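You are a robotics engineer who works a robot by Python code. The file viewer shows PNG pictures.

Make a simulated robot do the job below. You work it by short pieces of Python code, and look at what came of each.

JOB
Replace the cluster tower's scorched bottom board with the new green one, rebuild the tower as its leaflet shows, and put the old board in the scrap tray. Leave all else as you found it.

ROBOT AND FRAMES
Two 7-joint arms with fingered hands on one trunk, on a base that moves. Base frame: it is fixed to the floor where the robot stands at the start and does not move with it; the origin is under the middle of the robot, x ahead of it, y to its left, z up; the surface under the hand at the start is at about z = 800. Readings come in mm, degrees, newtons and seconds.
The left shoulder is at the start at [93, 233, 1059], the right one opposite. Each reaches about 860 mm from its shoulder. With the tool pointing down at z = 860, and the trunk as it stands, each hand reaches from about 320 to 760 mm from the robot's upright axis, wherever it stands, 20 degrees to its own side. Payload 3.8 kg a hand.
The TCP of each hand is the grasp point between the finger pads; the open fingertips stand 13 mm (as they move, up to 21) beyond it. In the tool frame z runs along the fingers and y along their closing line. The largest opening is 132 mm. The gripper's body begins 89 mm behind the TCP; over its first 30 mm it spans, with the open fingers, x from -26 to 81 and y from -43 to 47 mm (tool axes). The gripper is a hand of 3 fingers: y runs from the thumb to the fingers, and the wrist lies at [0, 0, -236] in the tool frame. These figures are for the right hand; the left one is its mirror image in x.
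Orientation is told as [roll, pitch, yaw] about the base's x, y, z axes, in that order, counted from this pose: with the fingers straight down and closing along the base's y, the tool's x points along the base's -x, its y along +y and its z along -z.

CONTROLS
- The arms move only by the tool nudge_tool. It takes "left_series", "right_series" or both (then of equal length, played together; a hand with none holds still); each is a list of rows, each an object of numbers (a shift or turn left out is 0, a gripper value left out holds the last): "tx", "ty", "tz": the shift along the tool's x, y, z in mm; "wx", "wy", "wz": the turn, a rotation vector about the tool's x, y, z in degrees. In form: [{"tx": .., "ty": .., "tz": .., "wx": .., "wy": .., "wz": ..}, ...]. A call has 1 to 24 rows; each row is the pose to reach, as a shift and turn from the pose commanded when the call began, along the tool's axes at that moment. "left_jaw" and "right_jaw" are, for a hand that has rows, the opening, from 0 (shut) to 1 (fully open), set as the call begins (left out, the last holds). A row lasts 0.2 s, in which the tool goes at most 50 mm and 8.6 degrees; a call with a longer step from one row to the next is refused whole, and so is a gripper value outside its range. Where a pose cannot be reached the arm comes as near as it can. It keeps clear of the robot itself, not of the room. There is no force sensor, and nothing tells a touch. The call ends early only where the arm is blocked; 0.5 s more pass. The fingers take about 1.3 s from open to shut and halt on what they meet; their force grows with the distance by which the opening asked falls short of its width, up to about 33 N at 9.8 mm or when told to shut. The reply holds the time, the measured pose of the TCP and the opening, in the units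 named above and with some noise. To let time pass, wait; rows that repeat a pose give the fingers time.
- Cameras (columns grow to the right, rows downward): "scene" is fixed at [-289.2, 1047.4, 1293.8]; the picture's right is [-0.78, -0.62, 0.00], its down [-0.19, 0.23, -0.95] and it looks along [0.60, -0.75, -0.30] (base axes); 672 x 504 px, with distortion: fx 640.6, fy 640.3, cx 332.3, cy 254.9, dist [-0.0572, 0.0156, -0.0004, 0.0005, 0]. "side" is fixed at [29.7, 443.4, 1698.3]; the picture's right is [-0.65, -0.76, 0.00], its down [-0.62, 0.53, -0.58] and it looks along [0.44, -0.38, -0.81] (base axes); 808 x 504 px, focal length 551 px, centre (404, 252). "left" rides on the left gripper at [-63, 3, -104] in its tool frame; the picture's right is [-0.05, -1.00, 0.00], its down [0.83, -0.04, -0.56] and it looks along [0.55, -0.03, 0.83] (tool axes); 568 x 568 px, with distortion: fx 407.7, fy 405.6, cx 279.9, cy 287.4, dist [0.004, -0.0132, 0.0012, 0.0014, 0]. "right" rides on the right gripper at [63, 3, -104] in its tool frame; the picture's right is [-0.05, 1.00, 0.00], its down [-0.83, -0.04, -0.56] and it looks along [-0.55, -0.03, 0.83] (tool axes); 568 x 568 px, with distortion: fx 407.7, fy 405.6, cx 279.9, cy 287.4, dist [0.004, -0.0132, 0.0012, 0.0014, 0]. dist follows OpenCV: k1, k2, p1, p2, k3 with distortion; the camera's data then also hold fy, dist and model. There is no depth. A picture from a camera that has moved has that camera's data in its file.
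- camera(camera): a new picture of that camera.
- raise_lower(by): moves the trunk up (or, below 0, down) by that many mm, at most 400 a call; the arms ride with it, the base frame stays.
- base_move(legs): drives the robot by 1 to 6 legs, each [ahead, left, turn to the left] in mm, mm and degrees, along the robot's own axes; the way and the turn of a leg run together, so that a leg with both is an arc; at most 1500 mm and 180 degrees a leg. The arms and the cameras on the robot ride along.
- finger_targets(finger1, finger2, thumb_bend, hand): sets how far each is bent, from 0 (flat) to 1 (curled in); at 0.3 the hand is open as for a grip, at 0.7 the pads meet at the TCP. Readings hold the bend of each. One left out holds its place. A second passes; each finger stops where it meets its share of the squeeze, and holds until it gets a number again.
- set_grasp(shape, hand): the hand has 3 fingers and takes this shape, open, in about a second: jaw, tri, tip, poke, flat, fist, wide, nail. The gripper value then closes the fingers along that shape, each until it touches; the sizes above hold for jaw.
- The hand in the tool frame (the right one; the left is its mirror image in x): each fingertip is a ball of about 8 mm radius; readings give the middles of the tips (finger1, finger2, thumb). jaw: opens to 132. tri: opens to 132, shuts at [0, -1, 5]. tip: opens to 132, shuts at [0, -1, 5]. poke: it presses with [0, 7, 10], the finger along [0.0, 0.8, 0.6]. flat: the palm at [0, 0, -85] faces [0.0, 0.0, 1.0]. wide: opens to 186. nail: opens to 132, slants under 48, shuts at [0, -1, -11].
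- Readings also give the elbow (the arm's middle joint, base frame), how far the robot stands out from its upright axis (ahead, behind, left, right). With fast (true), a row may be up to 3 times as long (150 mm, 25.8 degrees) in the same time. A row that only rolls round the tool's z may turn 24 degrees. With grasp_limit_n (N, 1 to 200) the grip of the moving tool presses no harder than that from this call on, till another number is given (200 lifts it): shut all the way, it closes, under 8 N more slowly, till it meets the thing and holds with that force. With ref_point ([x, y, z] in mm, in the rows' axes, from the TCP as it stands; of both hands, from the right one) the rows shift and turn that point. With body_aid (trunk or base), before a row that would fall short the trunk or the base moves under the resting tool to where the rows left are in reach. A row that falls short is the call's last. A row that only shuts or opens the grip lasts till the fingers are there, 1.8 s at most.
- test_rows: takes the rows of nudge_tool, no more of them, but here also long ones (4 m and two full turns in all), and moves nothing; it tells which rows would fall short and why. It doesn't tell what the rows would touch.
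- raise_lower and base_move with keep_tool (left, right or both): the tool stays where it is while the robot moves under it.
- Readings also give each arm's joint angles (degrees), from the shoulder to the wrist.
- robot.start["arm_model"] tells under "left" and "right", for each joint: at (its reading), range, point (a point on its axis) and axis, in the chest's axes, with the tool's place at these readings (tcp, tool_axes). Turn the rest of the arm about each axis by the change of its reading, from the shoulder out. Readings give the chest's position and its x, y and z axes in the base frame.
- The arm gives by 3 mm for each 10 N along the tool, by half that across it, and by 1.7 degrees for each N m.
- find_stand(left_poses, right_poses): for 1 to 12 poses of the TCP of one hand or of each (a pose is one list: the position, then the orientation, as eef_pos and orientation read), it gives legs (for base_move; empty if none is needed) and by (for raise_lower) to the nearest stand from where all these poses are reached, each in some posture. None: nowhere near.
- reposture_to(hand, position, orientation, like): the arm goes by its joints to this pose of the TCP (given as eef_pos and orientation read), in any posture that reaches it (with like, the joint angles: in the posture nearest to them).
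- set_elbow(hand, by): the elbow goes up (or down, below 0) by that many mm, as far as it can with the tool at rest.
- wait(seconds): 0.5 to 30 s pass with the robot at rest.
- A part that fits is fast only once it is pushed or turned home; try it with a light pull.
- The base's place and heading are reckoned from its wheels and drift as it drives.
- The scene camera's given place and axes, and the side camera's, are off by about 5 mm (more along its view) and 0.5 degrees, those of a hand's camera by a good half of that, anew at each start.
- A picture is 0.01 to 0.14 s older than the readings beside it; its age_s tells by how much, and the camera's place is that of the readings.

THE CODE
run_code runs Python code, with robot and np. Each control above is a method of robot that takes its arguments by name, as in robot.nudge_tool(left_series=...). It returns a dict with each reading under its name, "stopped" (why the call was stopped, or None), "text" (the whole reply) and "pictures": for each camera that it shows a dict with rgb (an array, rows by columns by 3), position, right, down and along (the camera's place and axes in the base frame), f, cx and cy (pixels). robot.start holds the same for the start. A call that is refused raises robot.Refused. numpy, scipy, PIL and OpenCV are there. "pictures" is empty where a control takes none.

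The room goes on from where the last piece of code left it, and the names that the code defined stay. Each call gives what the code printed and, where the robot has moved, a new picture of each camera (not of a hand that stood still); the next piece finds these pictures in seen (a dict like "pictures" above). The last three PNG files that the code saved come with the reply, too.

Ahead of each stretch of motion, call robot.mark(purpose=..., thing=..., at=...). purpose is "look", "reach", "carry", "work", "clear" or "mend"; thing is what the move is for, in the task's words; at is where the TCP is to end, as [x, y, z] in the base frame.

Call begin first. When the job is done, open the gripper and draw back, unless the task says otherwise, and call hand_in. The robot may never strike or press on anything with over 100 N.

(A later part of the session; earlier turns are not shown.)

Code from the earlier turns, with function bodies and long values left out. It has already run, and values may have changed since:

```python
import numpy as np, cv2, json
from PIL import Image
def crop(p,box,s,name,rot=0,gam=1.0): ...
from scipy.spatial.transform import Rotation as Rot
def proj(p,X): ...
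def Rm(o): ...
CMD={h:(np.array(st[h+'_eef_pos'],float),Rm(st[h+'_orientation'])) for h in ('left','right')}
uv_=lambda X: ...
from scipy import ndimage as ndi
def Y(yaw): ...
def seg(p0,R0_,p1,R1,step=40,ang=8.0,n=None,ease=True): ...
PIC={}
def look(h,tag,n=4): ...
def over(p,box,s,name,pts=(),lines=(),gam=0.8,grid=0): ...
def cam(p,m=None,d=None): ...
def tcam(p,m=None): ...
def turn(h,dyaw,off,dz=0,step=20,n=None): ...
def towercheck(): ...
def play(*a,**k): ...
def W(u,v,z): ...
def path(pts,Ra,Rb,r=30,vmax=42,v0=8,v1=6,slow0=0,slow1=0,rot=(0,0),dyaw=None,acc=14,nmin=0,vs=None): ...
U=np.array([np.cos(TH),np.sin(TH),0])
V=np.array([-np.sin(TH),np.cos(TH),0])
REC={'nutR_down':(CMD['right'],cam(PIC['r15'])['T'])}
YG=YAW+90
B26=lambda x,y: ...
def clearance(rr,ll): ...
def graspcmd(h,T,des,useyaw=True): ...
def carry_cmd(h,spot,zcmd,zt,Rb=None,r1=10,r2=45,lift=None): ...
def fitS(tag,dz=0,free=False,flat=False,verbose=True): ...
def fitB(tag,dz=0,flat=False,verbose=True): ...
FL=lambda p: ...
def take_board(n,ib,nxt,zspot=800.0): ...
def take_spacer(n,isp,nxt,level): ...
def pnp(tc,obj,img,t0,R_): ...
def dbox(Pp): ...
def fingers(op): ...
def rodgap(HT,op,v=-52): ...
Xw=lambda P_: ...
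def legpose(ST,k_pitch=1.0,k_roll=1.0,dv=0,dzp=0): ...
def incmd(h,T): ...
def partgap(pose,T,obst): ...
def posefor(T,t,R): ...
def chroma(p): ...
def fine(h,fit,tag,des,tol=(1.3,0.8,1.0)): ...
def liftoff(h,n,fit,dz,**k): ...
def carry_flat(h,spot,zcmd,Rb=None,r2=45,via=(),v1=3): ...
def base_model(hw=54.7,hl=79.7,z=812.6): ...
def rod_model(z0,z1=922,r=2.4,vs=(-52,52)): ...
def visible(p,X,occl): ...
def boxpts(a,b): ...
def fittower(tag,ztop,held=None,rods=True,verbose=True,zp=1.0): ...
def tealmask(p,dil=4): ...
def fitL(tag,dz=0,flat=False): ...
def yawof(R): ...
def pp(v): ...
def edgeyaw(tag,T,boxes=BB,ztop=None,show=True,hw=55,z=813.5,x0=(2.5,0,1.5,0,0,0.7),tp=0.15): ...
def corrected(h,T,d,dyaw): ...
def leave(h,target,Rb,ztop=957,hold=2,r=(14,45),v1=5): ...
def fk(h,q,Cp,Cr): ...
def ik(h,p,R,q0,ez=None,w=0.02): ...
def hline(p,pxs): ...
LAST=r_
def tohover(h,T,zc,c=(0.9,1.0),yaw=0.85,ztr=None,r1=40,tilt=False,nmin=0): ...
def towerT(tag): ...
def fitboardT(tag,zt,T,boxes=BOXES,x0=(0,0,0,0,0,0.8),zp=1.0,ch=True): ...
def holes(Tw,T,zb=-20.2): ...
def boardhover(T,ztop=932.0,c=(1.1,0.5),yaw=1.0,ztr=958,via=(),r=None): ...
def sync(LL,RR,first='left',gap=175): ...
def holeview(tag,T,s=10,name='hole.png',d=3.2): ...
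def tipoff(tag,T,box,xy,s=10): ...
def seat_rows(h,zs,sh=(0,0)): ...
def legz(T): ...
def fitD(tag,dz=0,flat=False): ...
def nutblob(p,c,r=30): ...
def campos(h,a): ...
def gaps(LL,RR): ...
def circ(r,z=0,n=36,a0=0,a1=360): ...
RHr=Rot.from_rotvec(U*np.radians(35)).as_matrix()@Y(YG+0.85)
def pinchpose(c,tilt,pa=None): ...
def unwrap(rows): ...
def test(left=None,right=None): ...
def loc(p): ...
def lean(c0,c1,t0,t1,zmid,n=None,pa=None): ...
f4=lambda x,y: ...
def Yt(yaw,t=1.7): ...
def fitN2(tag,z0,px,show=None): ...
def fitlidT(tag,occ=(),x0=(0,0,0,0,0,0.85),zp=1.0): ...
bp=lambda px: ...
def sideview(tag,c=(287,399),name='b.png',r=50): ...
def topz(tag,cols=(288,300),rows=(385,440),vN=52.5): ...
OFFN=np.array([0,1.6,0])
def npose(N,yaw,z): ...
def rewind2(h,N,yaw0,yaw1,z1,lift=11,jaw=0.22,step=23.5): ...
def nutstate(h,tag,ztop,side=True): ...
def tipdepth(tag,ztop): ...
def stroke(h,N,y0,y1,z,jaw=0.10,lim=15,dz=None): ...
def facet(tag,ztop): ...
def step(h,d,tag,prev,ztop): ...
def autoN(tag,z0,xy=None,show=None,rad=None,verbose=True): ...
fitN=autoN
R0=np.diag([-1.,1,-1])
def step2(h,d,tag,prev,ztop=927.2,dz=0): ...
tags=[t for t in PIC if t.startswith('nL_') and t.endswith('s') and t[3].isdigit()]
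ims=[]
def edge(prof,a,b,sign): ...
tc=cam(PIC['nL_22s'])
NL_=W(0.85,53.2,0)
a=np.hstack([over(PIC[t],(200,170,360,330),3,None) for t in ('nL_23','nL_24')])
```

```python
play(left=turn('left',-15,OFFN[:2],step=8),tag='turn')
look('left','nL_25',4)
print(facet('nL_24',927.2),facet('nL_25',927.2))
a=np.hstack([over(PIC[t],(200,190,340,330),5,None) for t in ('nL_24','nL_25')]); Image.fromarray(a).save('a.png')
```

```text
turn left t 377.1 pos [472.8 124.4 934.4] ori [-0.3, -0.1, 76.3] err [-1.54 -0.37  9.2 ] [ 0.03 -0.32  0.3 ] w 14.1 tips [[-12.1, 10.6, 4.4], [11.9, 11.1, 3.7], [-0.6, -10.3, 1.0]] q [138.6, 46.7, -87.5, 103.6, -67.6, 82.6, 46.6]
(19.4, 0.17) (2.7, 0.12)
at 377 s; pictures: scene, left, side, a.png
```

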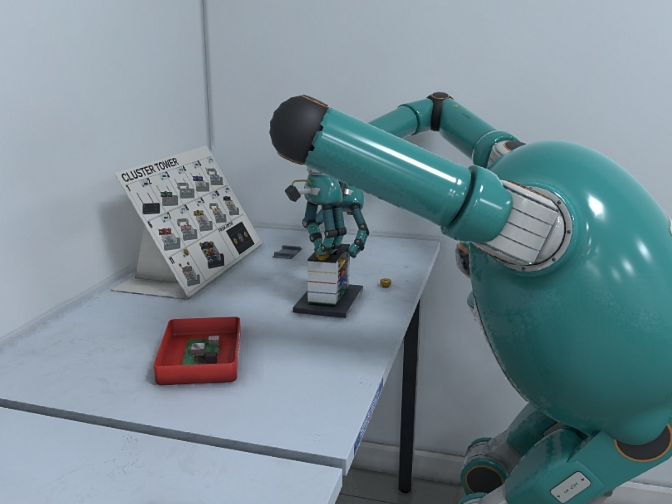

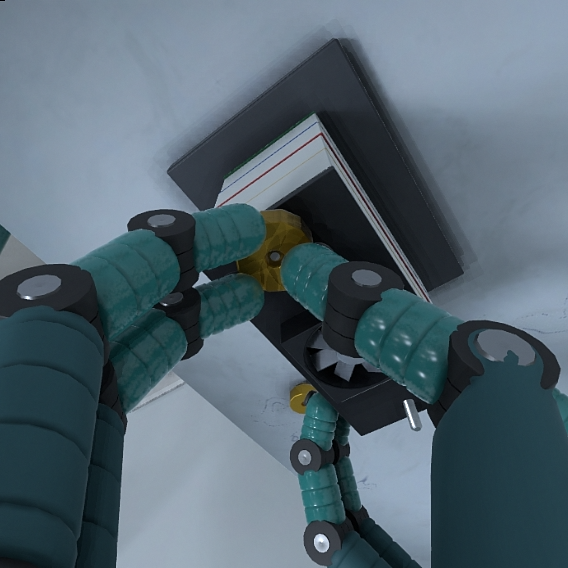

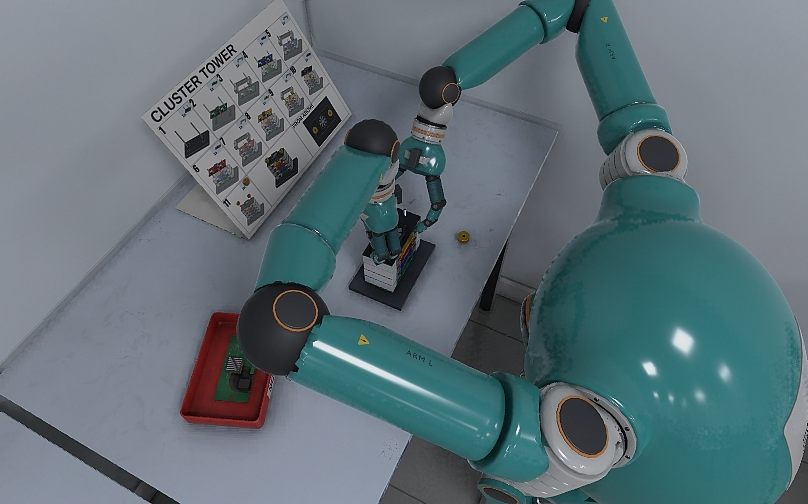

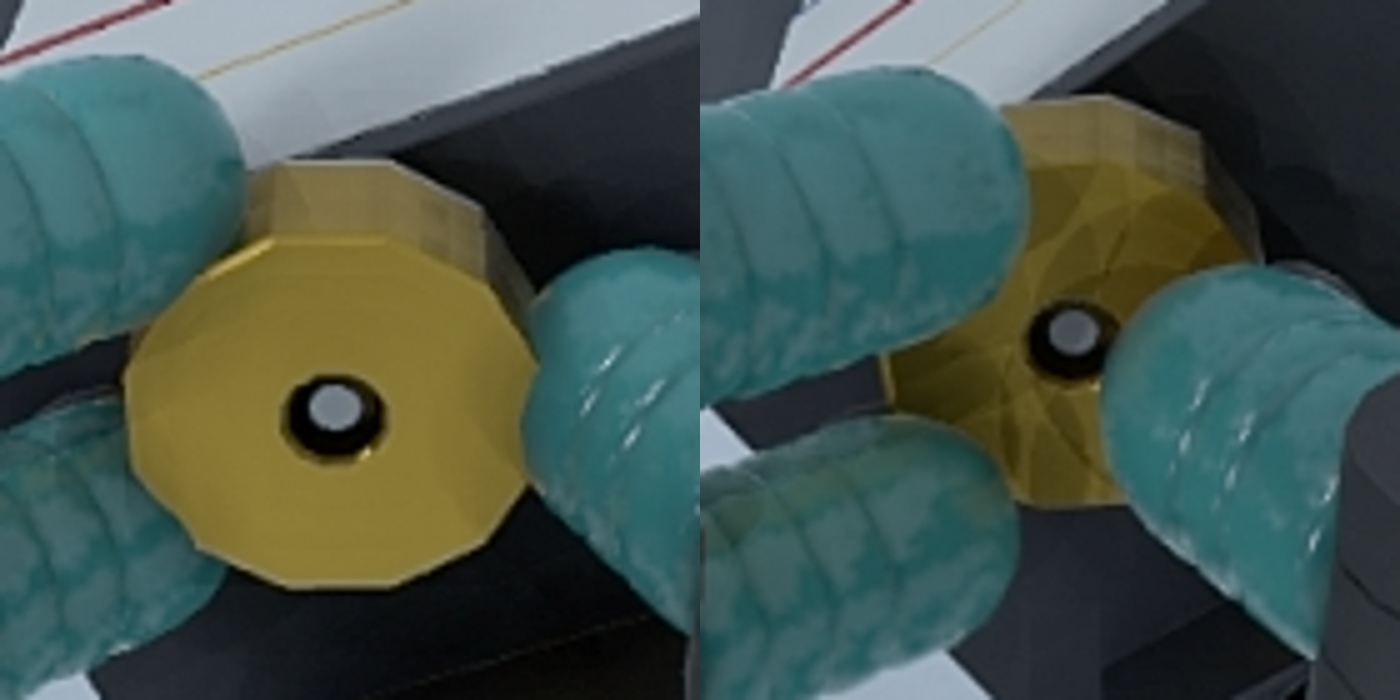

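```python
p0,Ra=CMD['left']
robot.mark(purpose='clear',thing='left thumb nut',at=[float(x) for x in np.r_[p0[:2],939]])
play(left=[(np.r_[p0[:2],934],Ra),(np.r_[p0[:2],937.5],Ra),(np.r_[p0[:2],939],Ra)],lj=0.24,tag='open')
fn=nutstate('left','nL_26',927.2)
print('depth',tipdepth('nL_26',927.2),'facet',facet('nL_26',927.2))
a=np.hstack([over(PIC[t],(200,180,340,320),5,None) for t in ('nL_22','nL_26')]); Image.fromarray(a).save('a.png')
a=np.hstack([over(PIC[t],(247,355,327,415),8,None,gam=0.7) for t in ('nL_22s','nL_26s')]); Image.fromarray(a).save('b.png')
```

```text
open left t 378.1 pos [473.7 123.2 938. ] ori [0.2, -0.2, 76.3] err [-0.64 -1.57 -1.  ] [0.24 0.15 0.3 ] w 30.6 tips [[-10.9, 22.5, 5.6], [12.1, 22.2, 4.4], [0.9, -25.1, 3.2]] q [138.9, 46.4, -87.9, 102.9, -66.8, 82.9, 46.2]
nL_26 nut in tool [-0.77  1.24 11.11] r 12.27 65 | axis (cmd frame) [ 1.6  53.59] tcp z 938.3 cmd 939.0 t 378.1
depth 1.46 facet (8.0, 0.15)
at 378 s; pictures: scene, left, side, a.png, b.png
```

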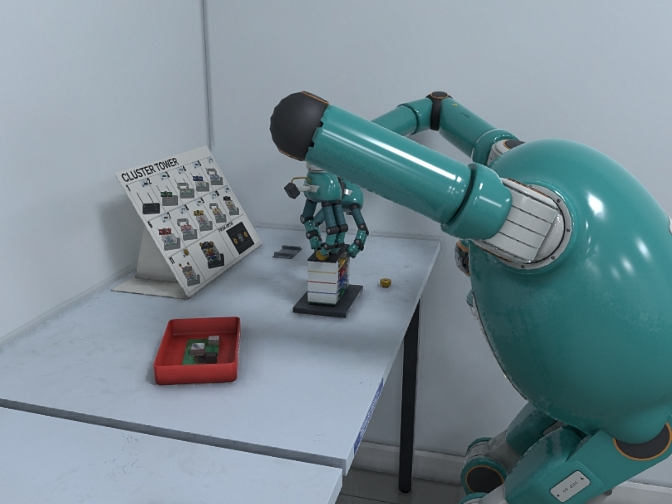

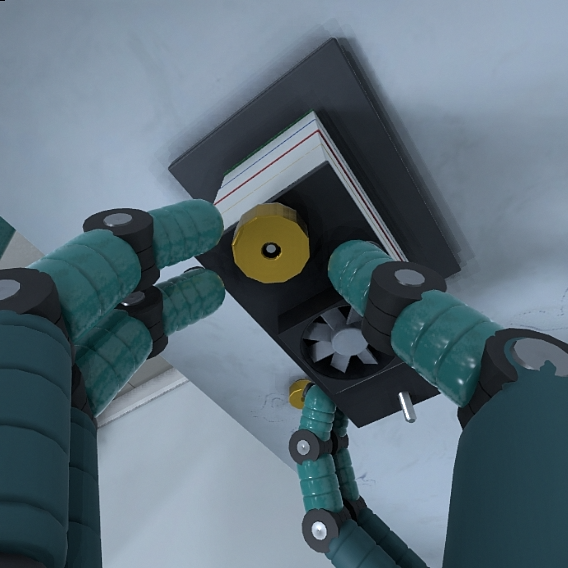

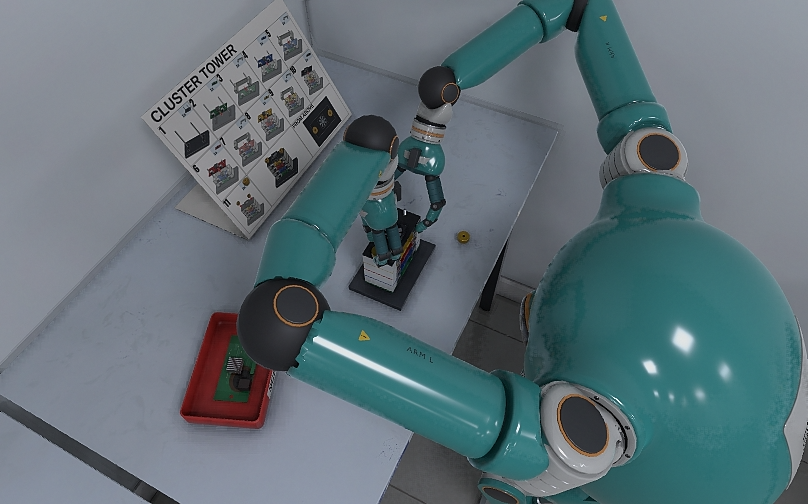

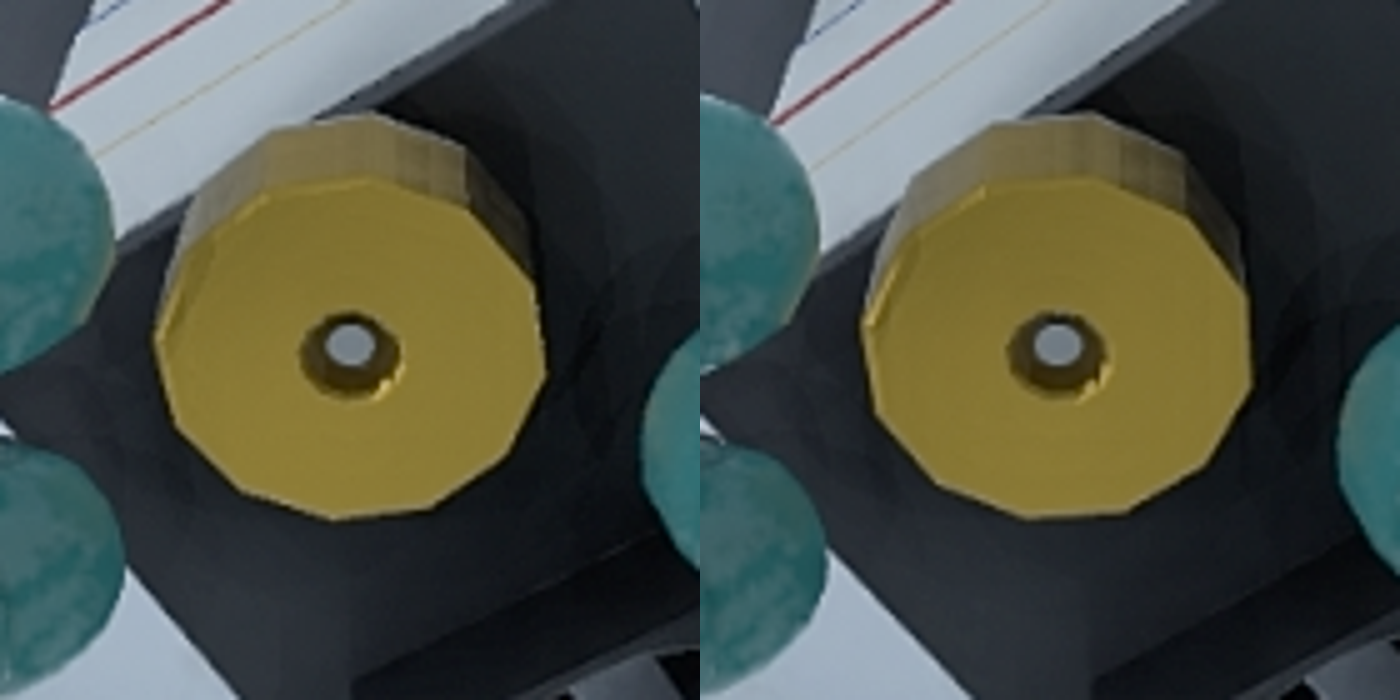

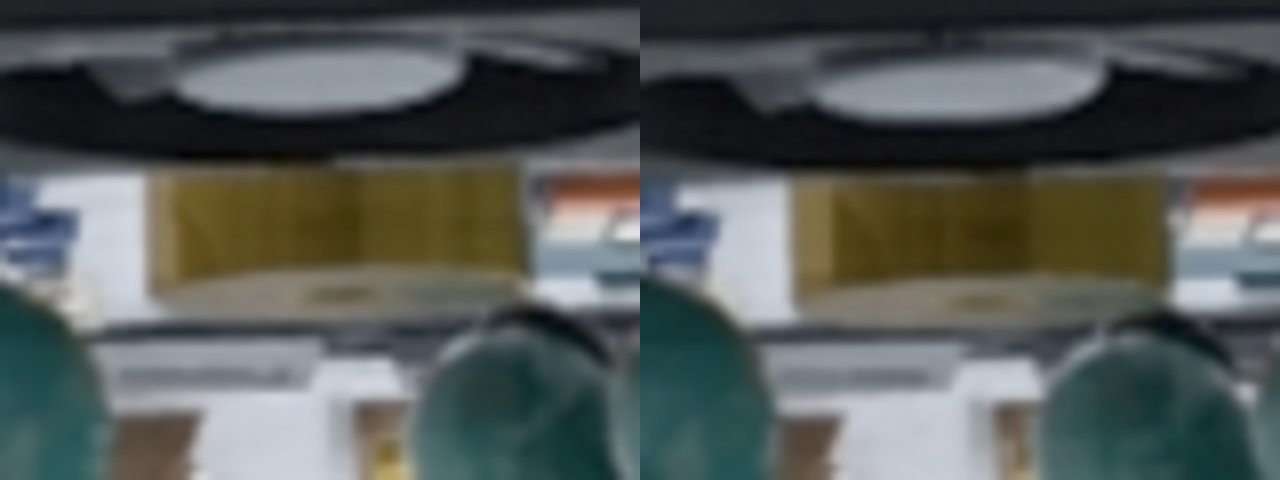

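```python
robot.mark(purpose='work',thing='left thumb nut',at=[float(x) for x in npose(NL_,83,928)[0]])
play(left=[npose(NL_,80,933),npose(NL_,83,928),npose(NL_,83,925.2)],lj=0.22,tag='down')
play(left=[npose(NL_,83,925.2)],lj=0.11,grasp_limit_n=8,tag='grip2')
look('left','nL_27',3); look('right','nL_27s',4)
play(left=[npose(NL_,83,927),npose(NL_,83,928.7)],tag='pull')
look('left','nL_28',3); look('right','nL_28s',4)
for t in ('nL_27','nL_28'): print(t,tipdepth(t,927.2),facet(t,927.2))
a=np.hstack([over(PIC[t],(200,180,340,320),5,None) for t in ('nL_27','nL_28')]); Image.fromarray(a).save('a.png')
a=np.hstack([over(PIC[t],(247,355,327,415),8,None,gam=0.7) for t in ('nL_27s','nL_28s')]); Image.fromarray(a).save('b.png')
```

```text
down left t 379.3 pos [473.4 125.  926.7] ori [0.1, -0.1, 83.0] err [-0.97  0.04  1.5 ] [0.11 0.09 0.  ] w 28.8 tips [[-12.0, 21.3, 5.1], [12.1, 22.2, 4.4], [-0.2, -23.6, 5.1]] q [138.3, 46.2, -89.3, 103.7, -67.8, 81.1, 53.3]
grip2 left t 380.0 pos [473.5 124.9 926.7] ori [0.1, -0.1, 83.0] err [-0.87 -0.06  1.5 ] [0.11 0.09 0.  ] w 19.4 tips [[-11.8, 17.5, 4.7], [12.2, 17.4, 5.5], [0.1, -18.3, 3.3]] q [138.3, 46.2, -89.3, 103.7, -67.8, 81.1, 53.3]
pull left t 381.1 pos [472.8 122.4 935.8] ori [-0.2, -0.3, 83.2] err [-1.57 -2.56  7.1 ] [ 0.27 -0.23  0.2 ] w 14.4 tips [[-11.4, 12.5, 4.0], [11.5, 12.1, 3.4], [-0.3, -9.2, 1.0]] q [139.1, 46.5, -88.7, 103.5, -67.1, 81.9, 53.1]
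nL_27 1.42 (9.0, 0.16)
nL_28 1.53 (18.7, 0.12)
at 381 s; pictures: scene, left, side, a.png, b.png
```

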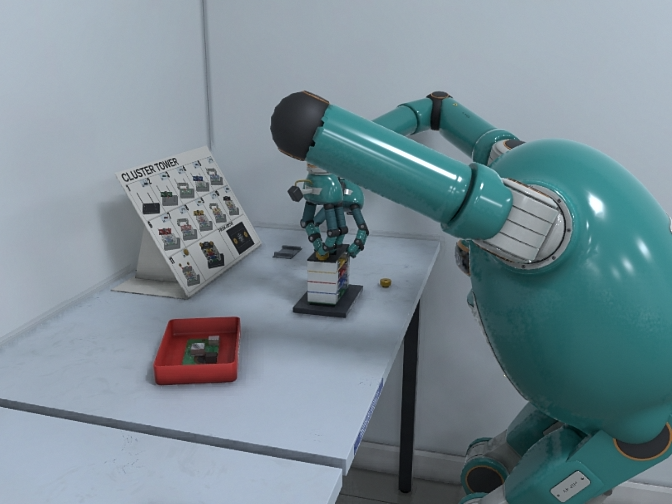

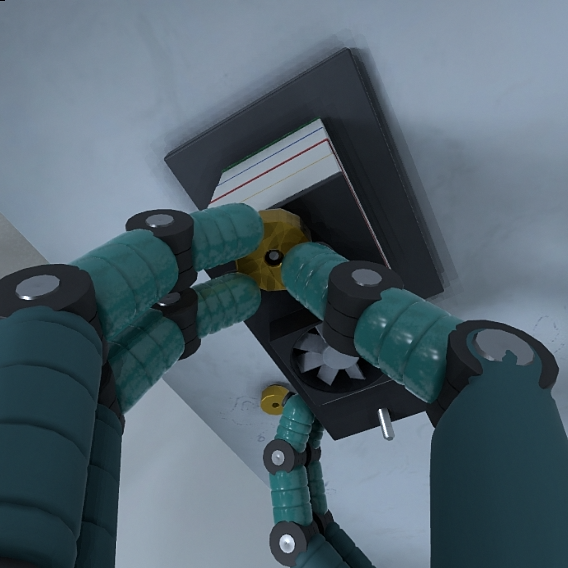

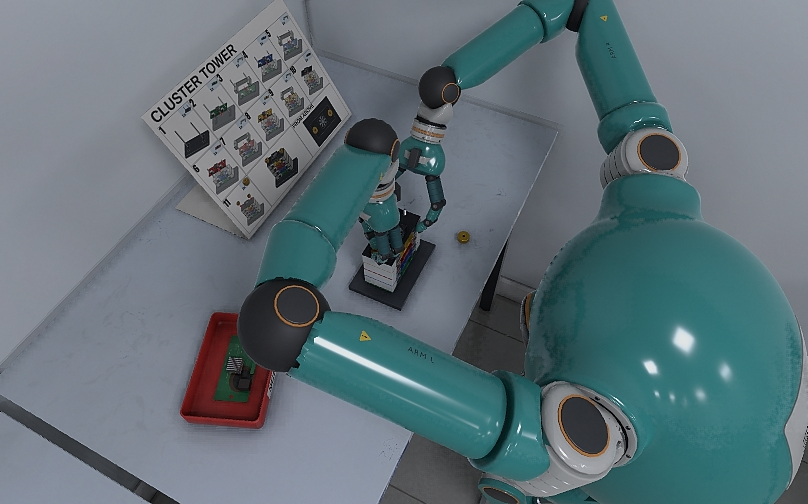

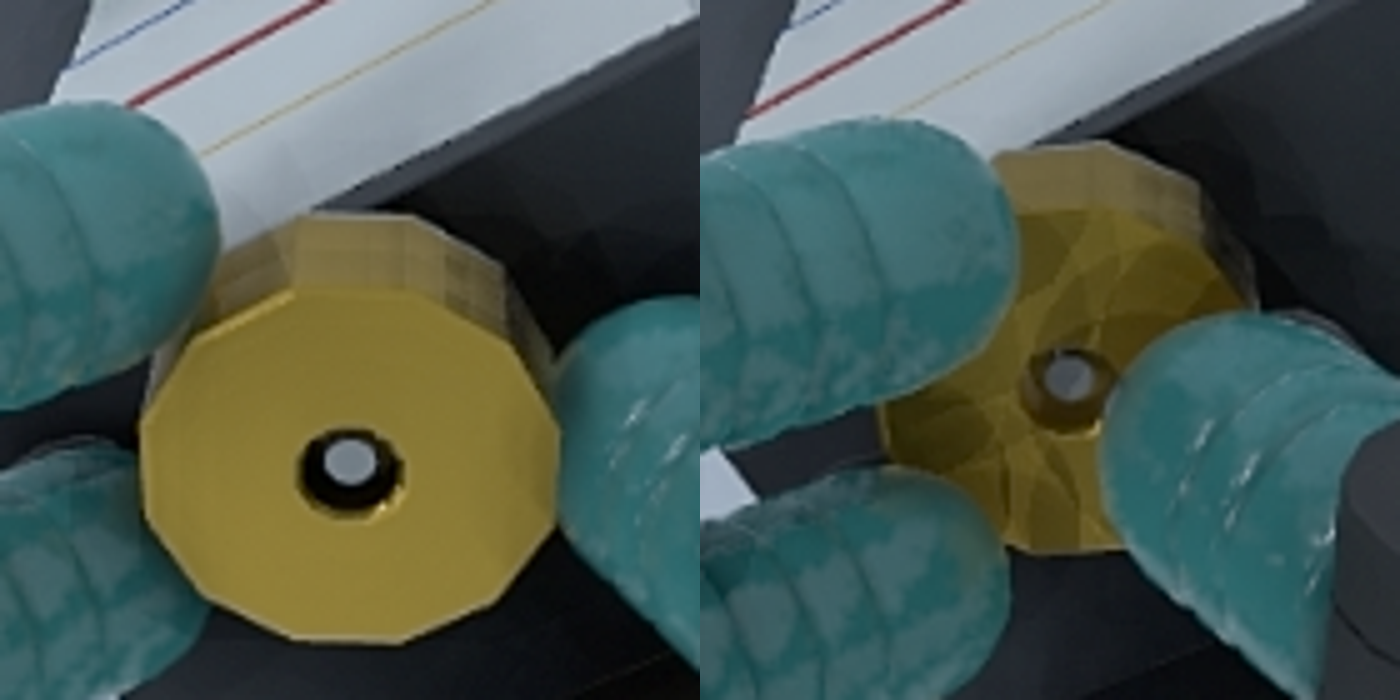

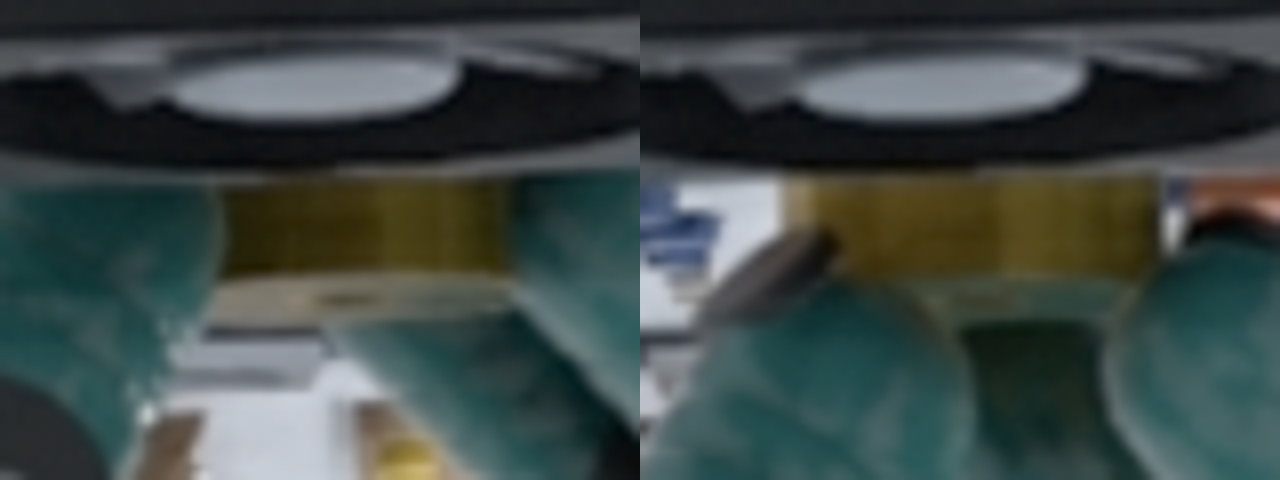

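```python
p0,Ra=CMD['left']
robot.mark(purpose='clear',thing='left thumb nut',at=[float(x) for x in np.r_[p0[:2],940]])
play(left=[(np.r_[p0[:2],935.5],Ra),(np.r_[p0[:2],938.5],Ra),(np.r_[p0[:2],940],Ra)],lj=0.3,tag='open')
fn=nutstate('left','nL_29',927.2)
print('depth',tipdepth('nL_29',927.2),'facet',facet('nL_29',927.2))
a=np.hstack([over(PIC[t],(200,180,340,320),5,None) for t in ('nL_26','nL_29')]); Image.fromarray(a).save('a.png')
a=np.hstack([over(PIC[t],(247,355,327,415),8,None,gam=0.7) for t in ('nL_26s','nL_29s')]); Image.fromarray(a).save('b.png')
towercheck()
```

```text
open left t 382.2 pos [472.9 124.  941.5] ori [0.3, -0.1, 83.1] err [-1.47 -0.96  1.5 ] [0.14 0.29 0.1 ] w 39.4 tips [[-12.7, 28.7, 5.4], [11.7, 27.6, 5.1], [0.5, -29.0, 4.1]] q [139.4, 46.3, -88.3, 102.7, -66.4, 82.7, 52.7]
nL_29 nut in tool [-0.28  1.31 13.62] r 12.3 62 | axis (cmd frame) [ 1.24 53.3 ] tcp z 940.8 cmd 940.0 t 382.2
depth 1.42 facet (16.0, 0.16)
[('side FL', array([-0.17,  0.28], dtype=float32), 0.99), ('side NL', array([ 0.12, -0.24], dtype=float32), 0.99), ('side NR', array([-0.69, -0.53], dtype=float32), 0.99), ('scene FL', array([0.05, 0.09], dtype=float32), 0.99), ('scene NL', array([-0.03, -0.17], dtype=float32), 0.99), ('scene NR', array([-0.82, -0.14], dtype=float32), 0.99)]
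at 382 s; pictures: scene, left, side, a.png, b.png
```

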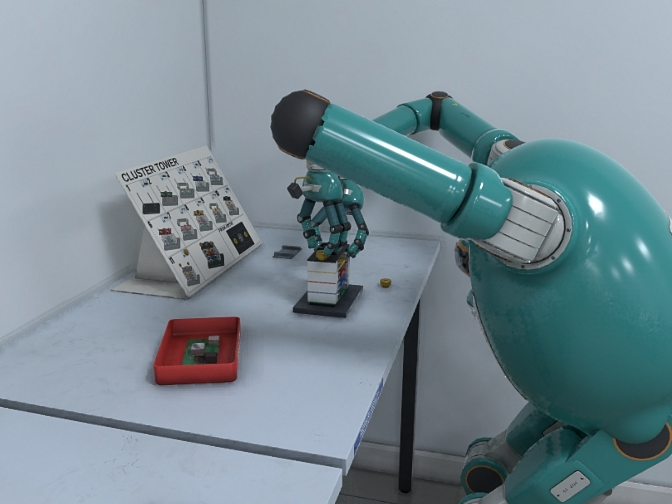

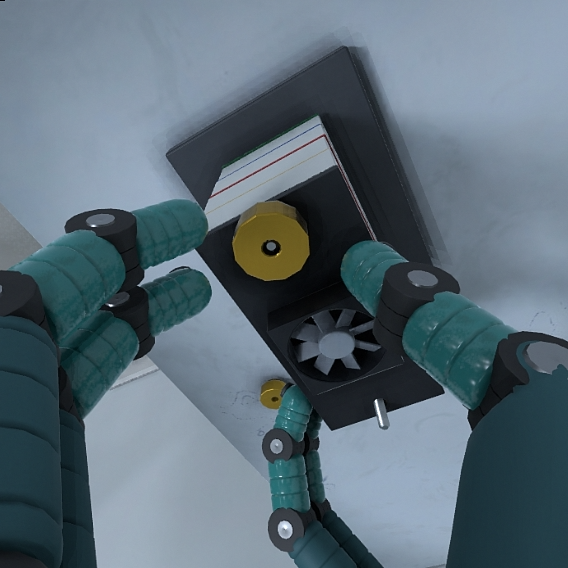

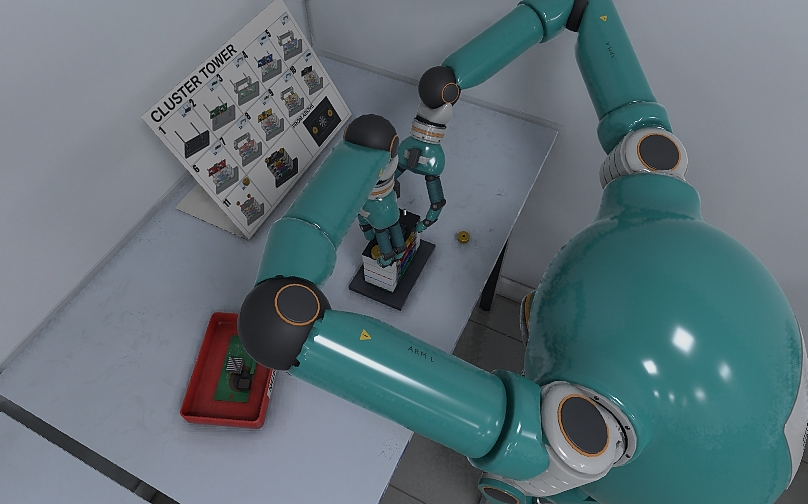

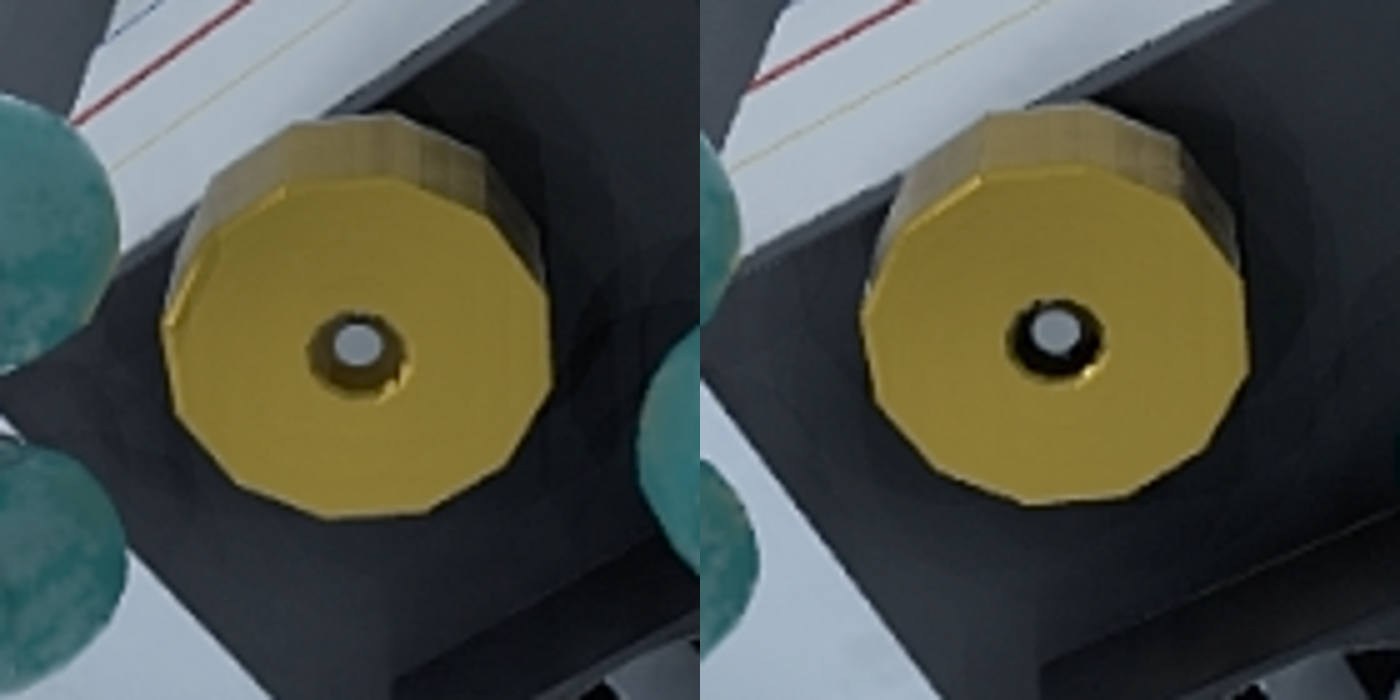

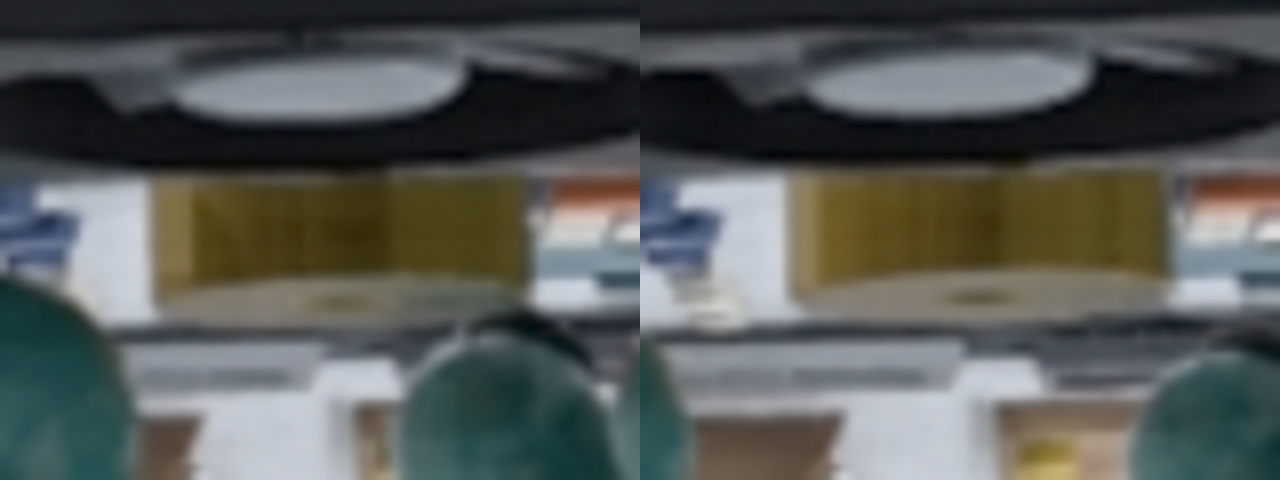

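```python
YH=YG+0.85
RHl=Rot.from_rotvec(-35*np.array(U),degrees=True).as_matrix()@Y(YH)
print('tool z',RHl[:,2]@U,RHl[:,2]@V,RHl[2,2],' right:',RHr[:,2]@U,RHr[:,2]@V)
RHl=Rm([0,35,YH]); print('tool z',RHl[:,2]@U,RHl[:,2]@V,RHl[2,2])
pHl=W(0.6,51.5,903)
p0,Ra=CMD['left']
mid=W(0.6,60,930); Rmid=Rm([0,27,YH])
LL=seg(p0,Ra,W(0.8,57,940),Rm([0,14,107]),n=4)
LL+=seg(*LL[-1],W(0.6,61,929),Rm([0,26,YH]),n=2)
LL+=[(W(0.6,58,918),Rm([0,32,YH])),(W(0.6,54,909),RHl),(pHl,RHl)]
pn,Rn=REC['nutR_down'][0]; NRt=pn+Rn@OFFN; NRt[2]=0; print('nut',uv_(NRt))
p1,R1=CMD['right']
tgt=npose(NRt,100,843)
RR=[(p1,R1)]*2+path([p1,W(1,-100,914),np.r_[tgt[0][:2],885],tgt[0]],R1,tgt[1],r=[25,30],v0=8,v1=8,rot=(25,12))
print(len(LL),len(RR)); print(gaps(LL,RR))
for a in RR: print(uv_(a[0]).round(0),Rot.from_matrix(a[1]@R0.T).as_euler('xyz',degrees=True).round(0))
print(test(left=LL,right=RR))
```

```text
tool z 3.273811615307797e-18 -0.573576436351046 -0.8191520442889919  right: -3.273811615307797e-18 0.573576436351046
tool z 0.008508865605418968 -0.5735133194122648 -0.8191520442889918
nut [ -95.55 -123.09    0.  ]
9 9
[ 50.  51.  65.  92. 111. 127. 141. 134. 127.]
[  1. -51. 904.] [ -1. -35. 115.]
[  1. -51. 904.] [ -1. -35. 115.]
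[  1. -65. 907.] [ -1. -35. 115.]
[ -3. -92. 911.] [  0. -31. 113.]
[ -28. -107.  905.] [  1. -23. 109.]
[ -57. -114.  896.] [  1. -15. 106.]
[ -84. -121.  883.] [  1.  -8. 103.]
[ -94. -123.  858.] [  0.  -1. 100.]
[ -94. -123.  843.] [  0.   0. 100.]
every row is in reach
left fingertips at the last pose, as now bent (base frame): [[444.0, 117.0, 893.0], [452.0, 100.0, 906.0], [500.0, 133.0, 900.0]]
right fingertips at the last pose, as now bent (base frame): [[424.0, -92.0, 837.0], [420.0, -68.0, 838.0], [493.0, -68.0, 839.0]]
at 382 s; pictures: scene, side
```

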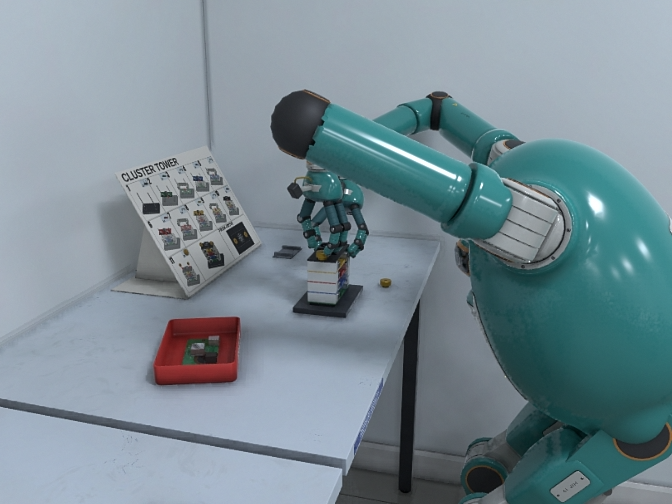

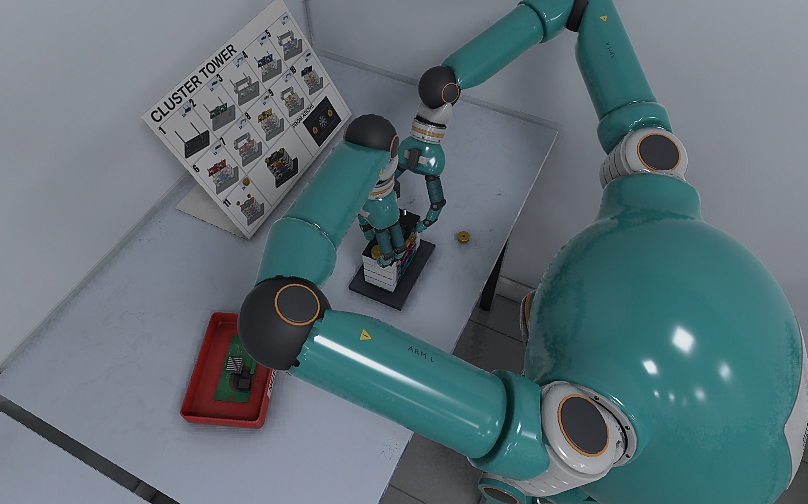

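```python
robot.mark(purpose='reach',thing='right thumb nut',at=[float(x) for x in tgt[0]])
play(left=LL,right=RR,lj=0.55,rj=0.54,tag='swap')
look('right','nR_a',4); look('left','nR_as',4)
Image.fromarray(np.hstack([PIC['nR_as']['rgb'],PIC['nR_a']['rgb']])).save('a.png')
print(LAST['right_elbow'],uv_(LAST['right_elbow']))
```

```text
swap right t 384.5 pos [457.9 -75.7 841.8] ori [-0.2, 0.0, 99.8] err [ 0.98 -0.97 -1.2 ] [ 0.03 -0.2  -0.2 ] w 70.6 tips [[12.2, 43.6, 5.9], [-12.6, 42.4, 5.1], [-0.5, -43.3, 4.4]] q [137.1, 78.0, -106.4, 141.6, 97.5, -68.1, -79.1]
swap left t 384.5 pos [471.3 122.6 903.5] ori [0.0, 35.0, 114.6] err [-1.94 -0.9   0.5 ] [-0.   -0.    0.06] w 71.8 tips [[-12.2, 44.4, 4.9], [12.0, 44.0, 5.0], [0.0, -45.2, 4.2]] q [123.6, 68.1, -87.0, 120.6, -70.4, 45.7, 74.6]
[529.5, -345.0, 1186.6] [-136.12 -400.13 1186.6 ]
at 384 s; pictures: scene, right, left, side, a.png
```

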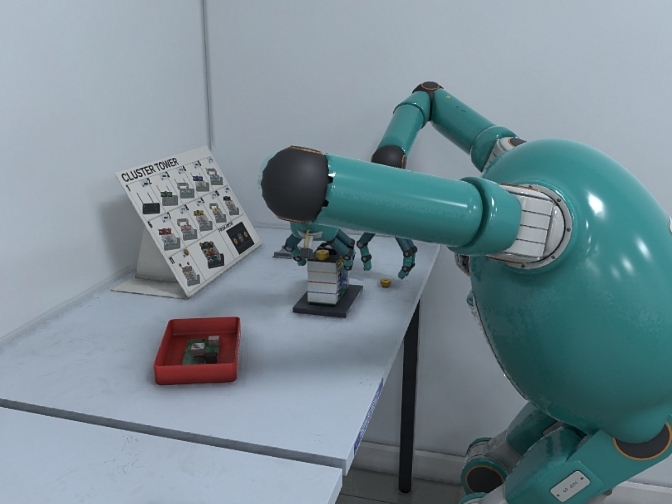

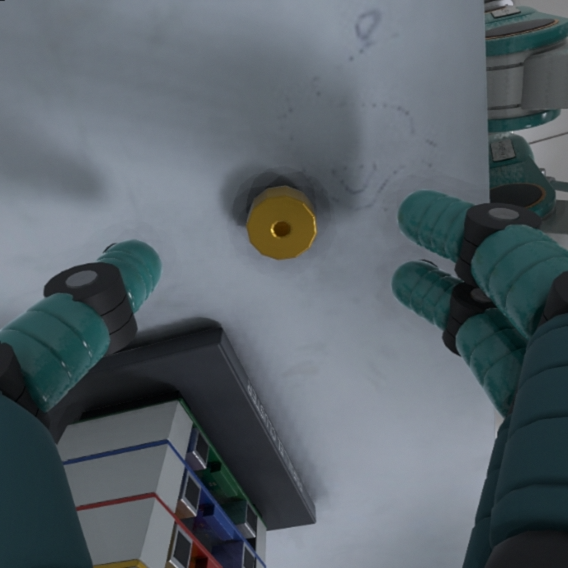

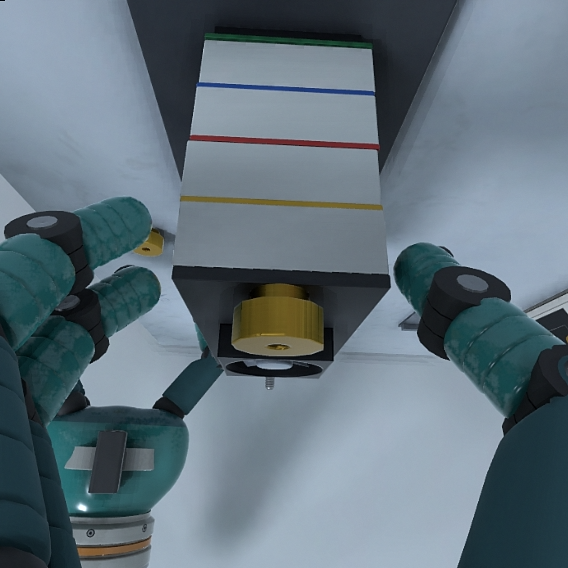

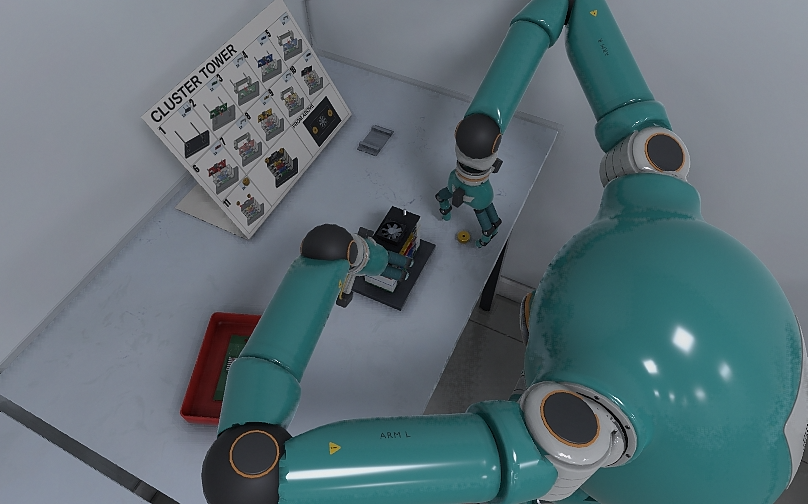

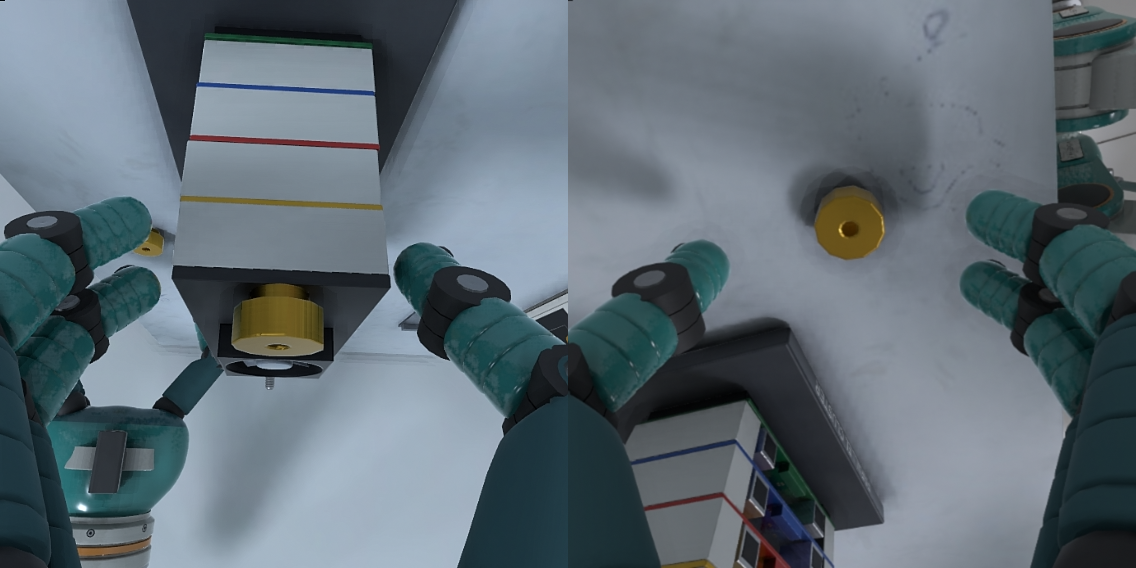

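```python
look('left','nR_as',8)
crop(PIC['nR_as'],(215,255,345,395),7,'a.png',gam=0.6)
p=PIC['nR_a']; zt=(p['tcp'][0][2]+cam(p)['T'][0][2])/2
fn=fitN('nR_a',zt-815.8,show='b.png'); print(fn['c'],fn['r'],facet('nR_a',815.8))
ax=p['cmd'][0]+p['cmd'][1]@fn['c']; print('nut in cmd frame',uv_(ax))
# where is the stack in the left hand's frame?
tc=tcam(PIC['nR_as']); t0,Rp=towerT('nR_as'); print(t0)
i_=fitlidT('nR_as')
```

```text
nR_a nut top in tool [ 0.24  0.62 26.16] r 12.04 72 50 0.43
[ 0.24  0.62 26.16] 12.037007543627235 (0.9, 0.09)
nut in cmd frame [ -94.65 -123.55  816.84]
[54.62 -0.96 11.87]
nR_as lid x [ 0.88  3.27 -0.33 -0.04  0.14  0.91] 156 146 0.08 sd [0.06 0.12 0.04 0.07 0.1  0.05]
at 384 s; pictures: a.png, b.png
```

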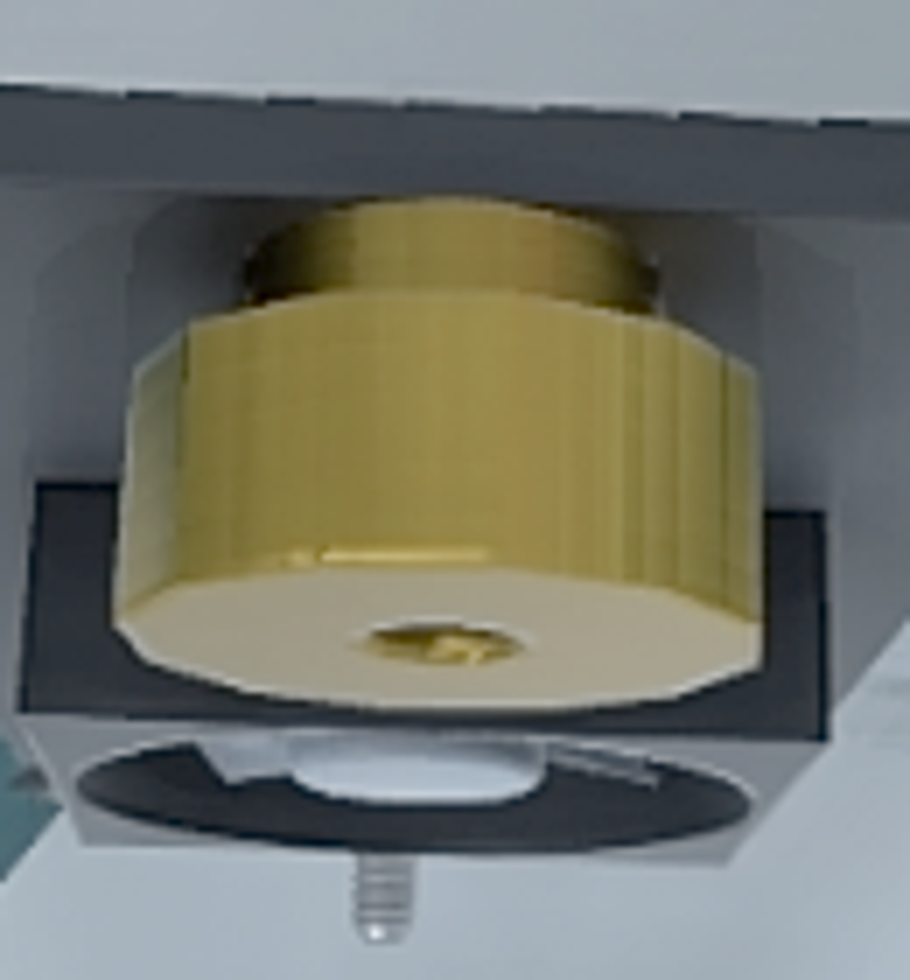

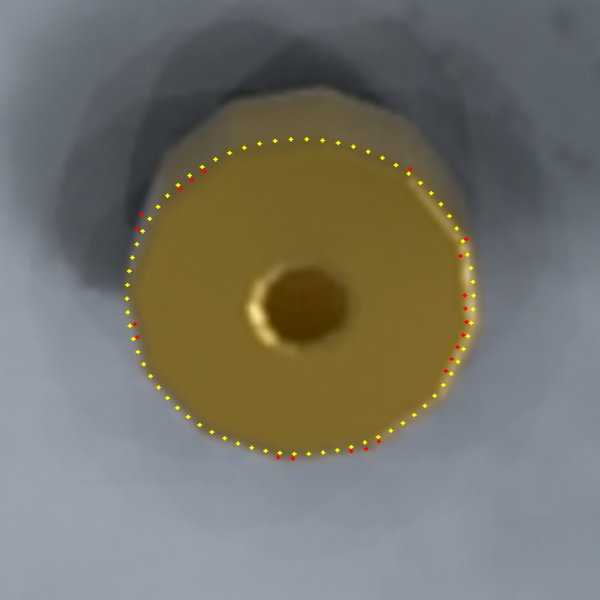

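```python
NRt=np.r_[ax[:2],0]
pg=npose(NRt,105,816.5)[0]; Rg=Yt(105)
robot.mark(purpose='reach',thing='right thumb nut',at=[float(x) for x in pg])
pHl=W(1.0,51.5,903)
RR=[(np.r_[pg[:2],836],Yt(103,1.0)),(np.r_[pg[:2],827],Rg),(np.r_[pg[:2],820],Rg),(pg,Rg)]
play(left=[(pHl,RHl)]*4,right=RR,lj=0.425,rj=0.28,grasp_limit_n=10,tag='down')
fn=nutstate('right','nR_b',815.8); print(facet('nR_b',815.8))
Image.fromarray(np.hstack([PIC['nR_bs']['rgb'],PIC['nR_b']['rgb']])).save('a.png')
```

```text
down right t 385.8 pos [456.9 -74.1 815.7] ori [1.7, 0.2, 104.8] err [-1.    0.56 -0.8 ] [-0.19 -0.05 -0.2 ] w 37.5 tips [[12.6, 26.3, 4.7], [-11.6, 26.6, 5.1], [0.2, -26.9, 3.8]] q [132.7, 75.9, -107.3, 139.9, 94.5, -66.1, -84.2]
down left t 385.8 pos [472.3 123.6 903.9] ori [-0.1, 35.0, 114.6] err [-1.3  -0.06  0.9 ] [ 0.03 -0.07  0.12] w 56.8 tips [[-12.8, 37.1, 5.1], [12.3, 36.9, 5.6], [-0.3, -38.6, 3.3]] q [123.5, 68.1, -87.0, 120.4, -70.3, 45.8, 74.4]
nR_b nut in tool [1.53 0.75 0.22] r 12.14 58 | axis (cmd frame) [ -94.05 -125.19] tcp z 816.0 cmd 816.5 t 385.8
(0.6, 0.15)
at 386 s; pictures: scene, right, left, side, a.png
```

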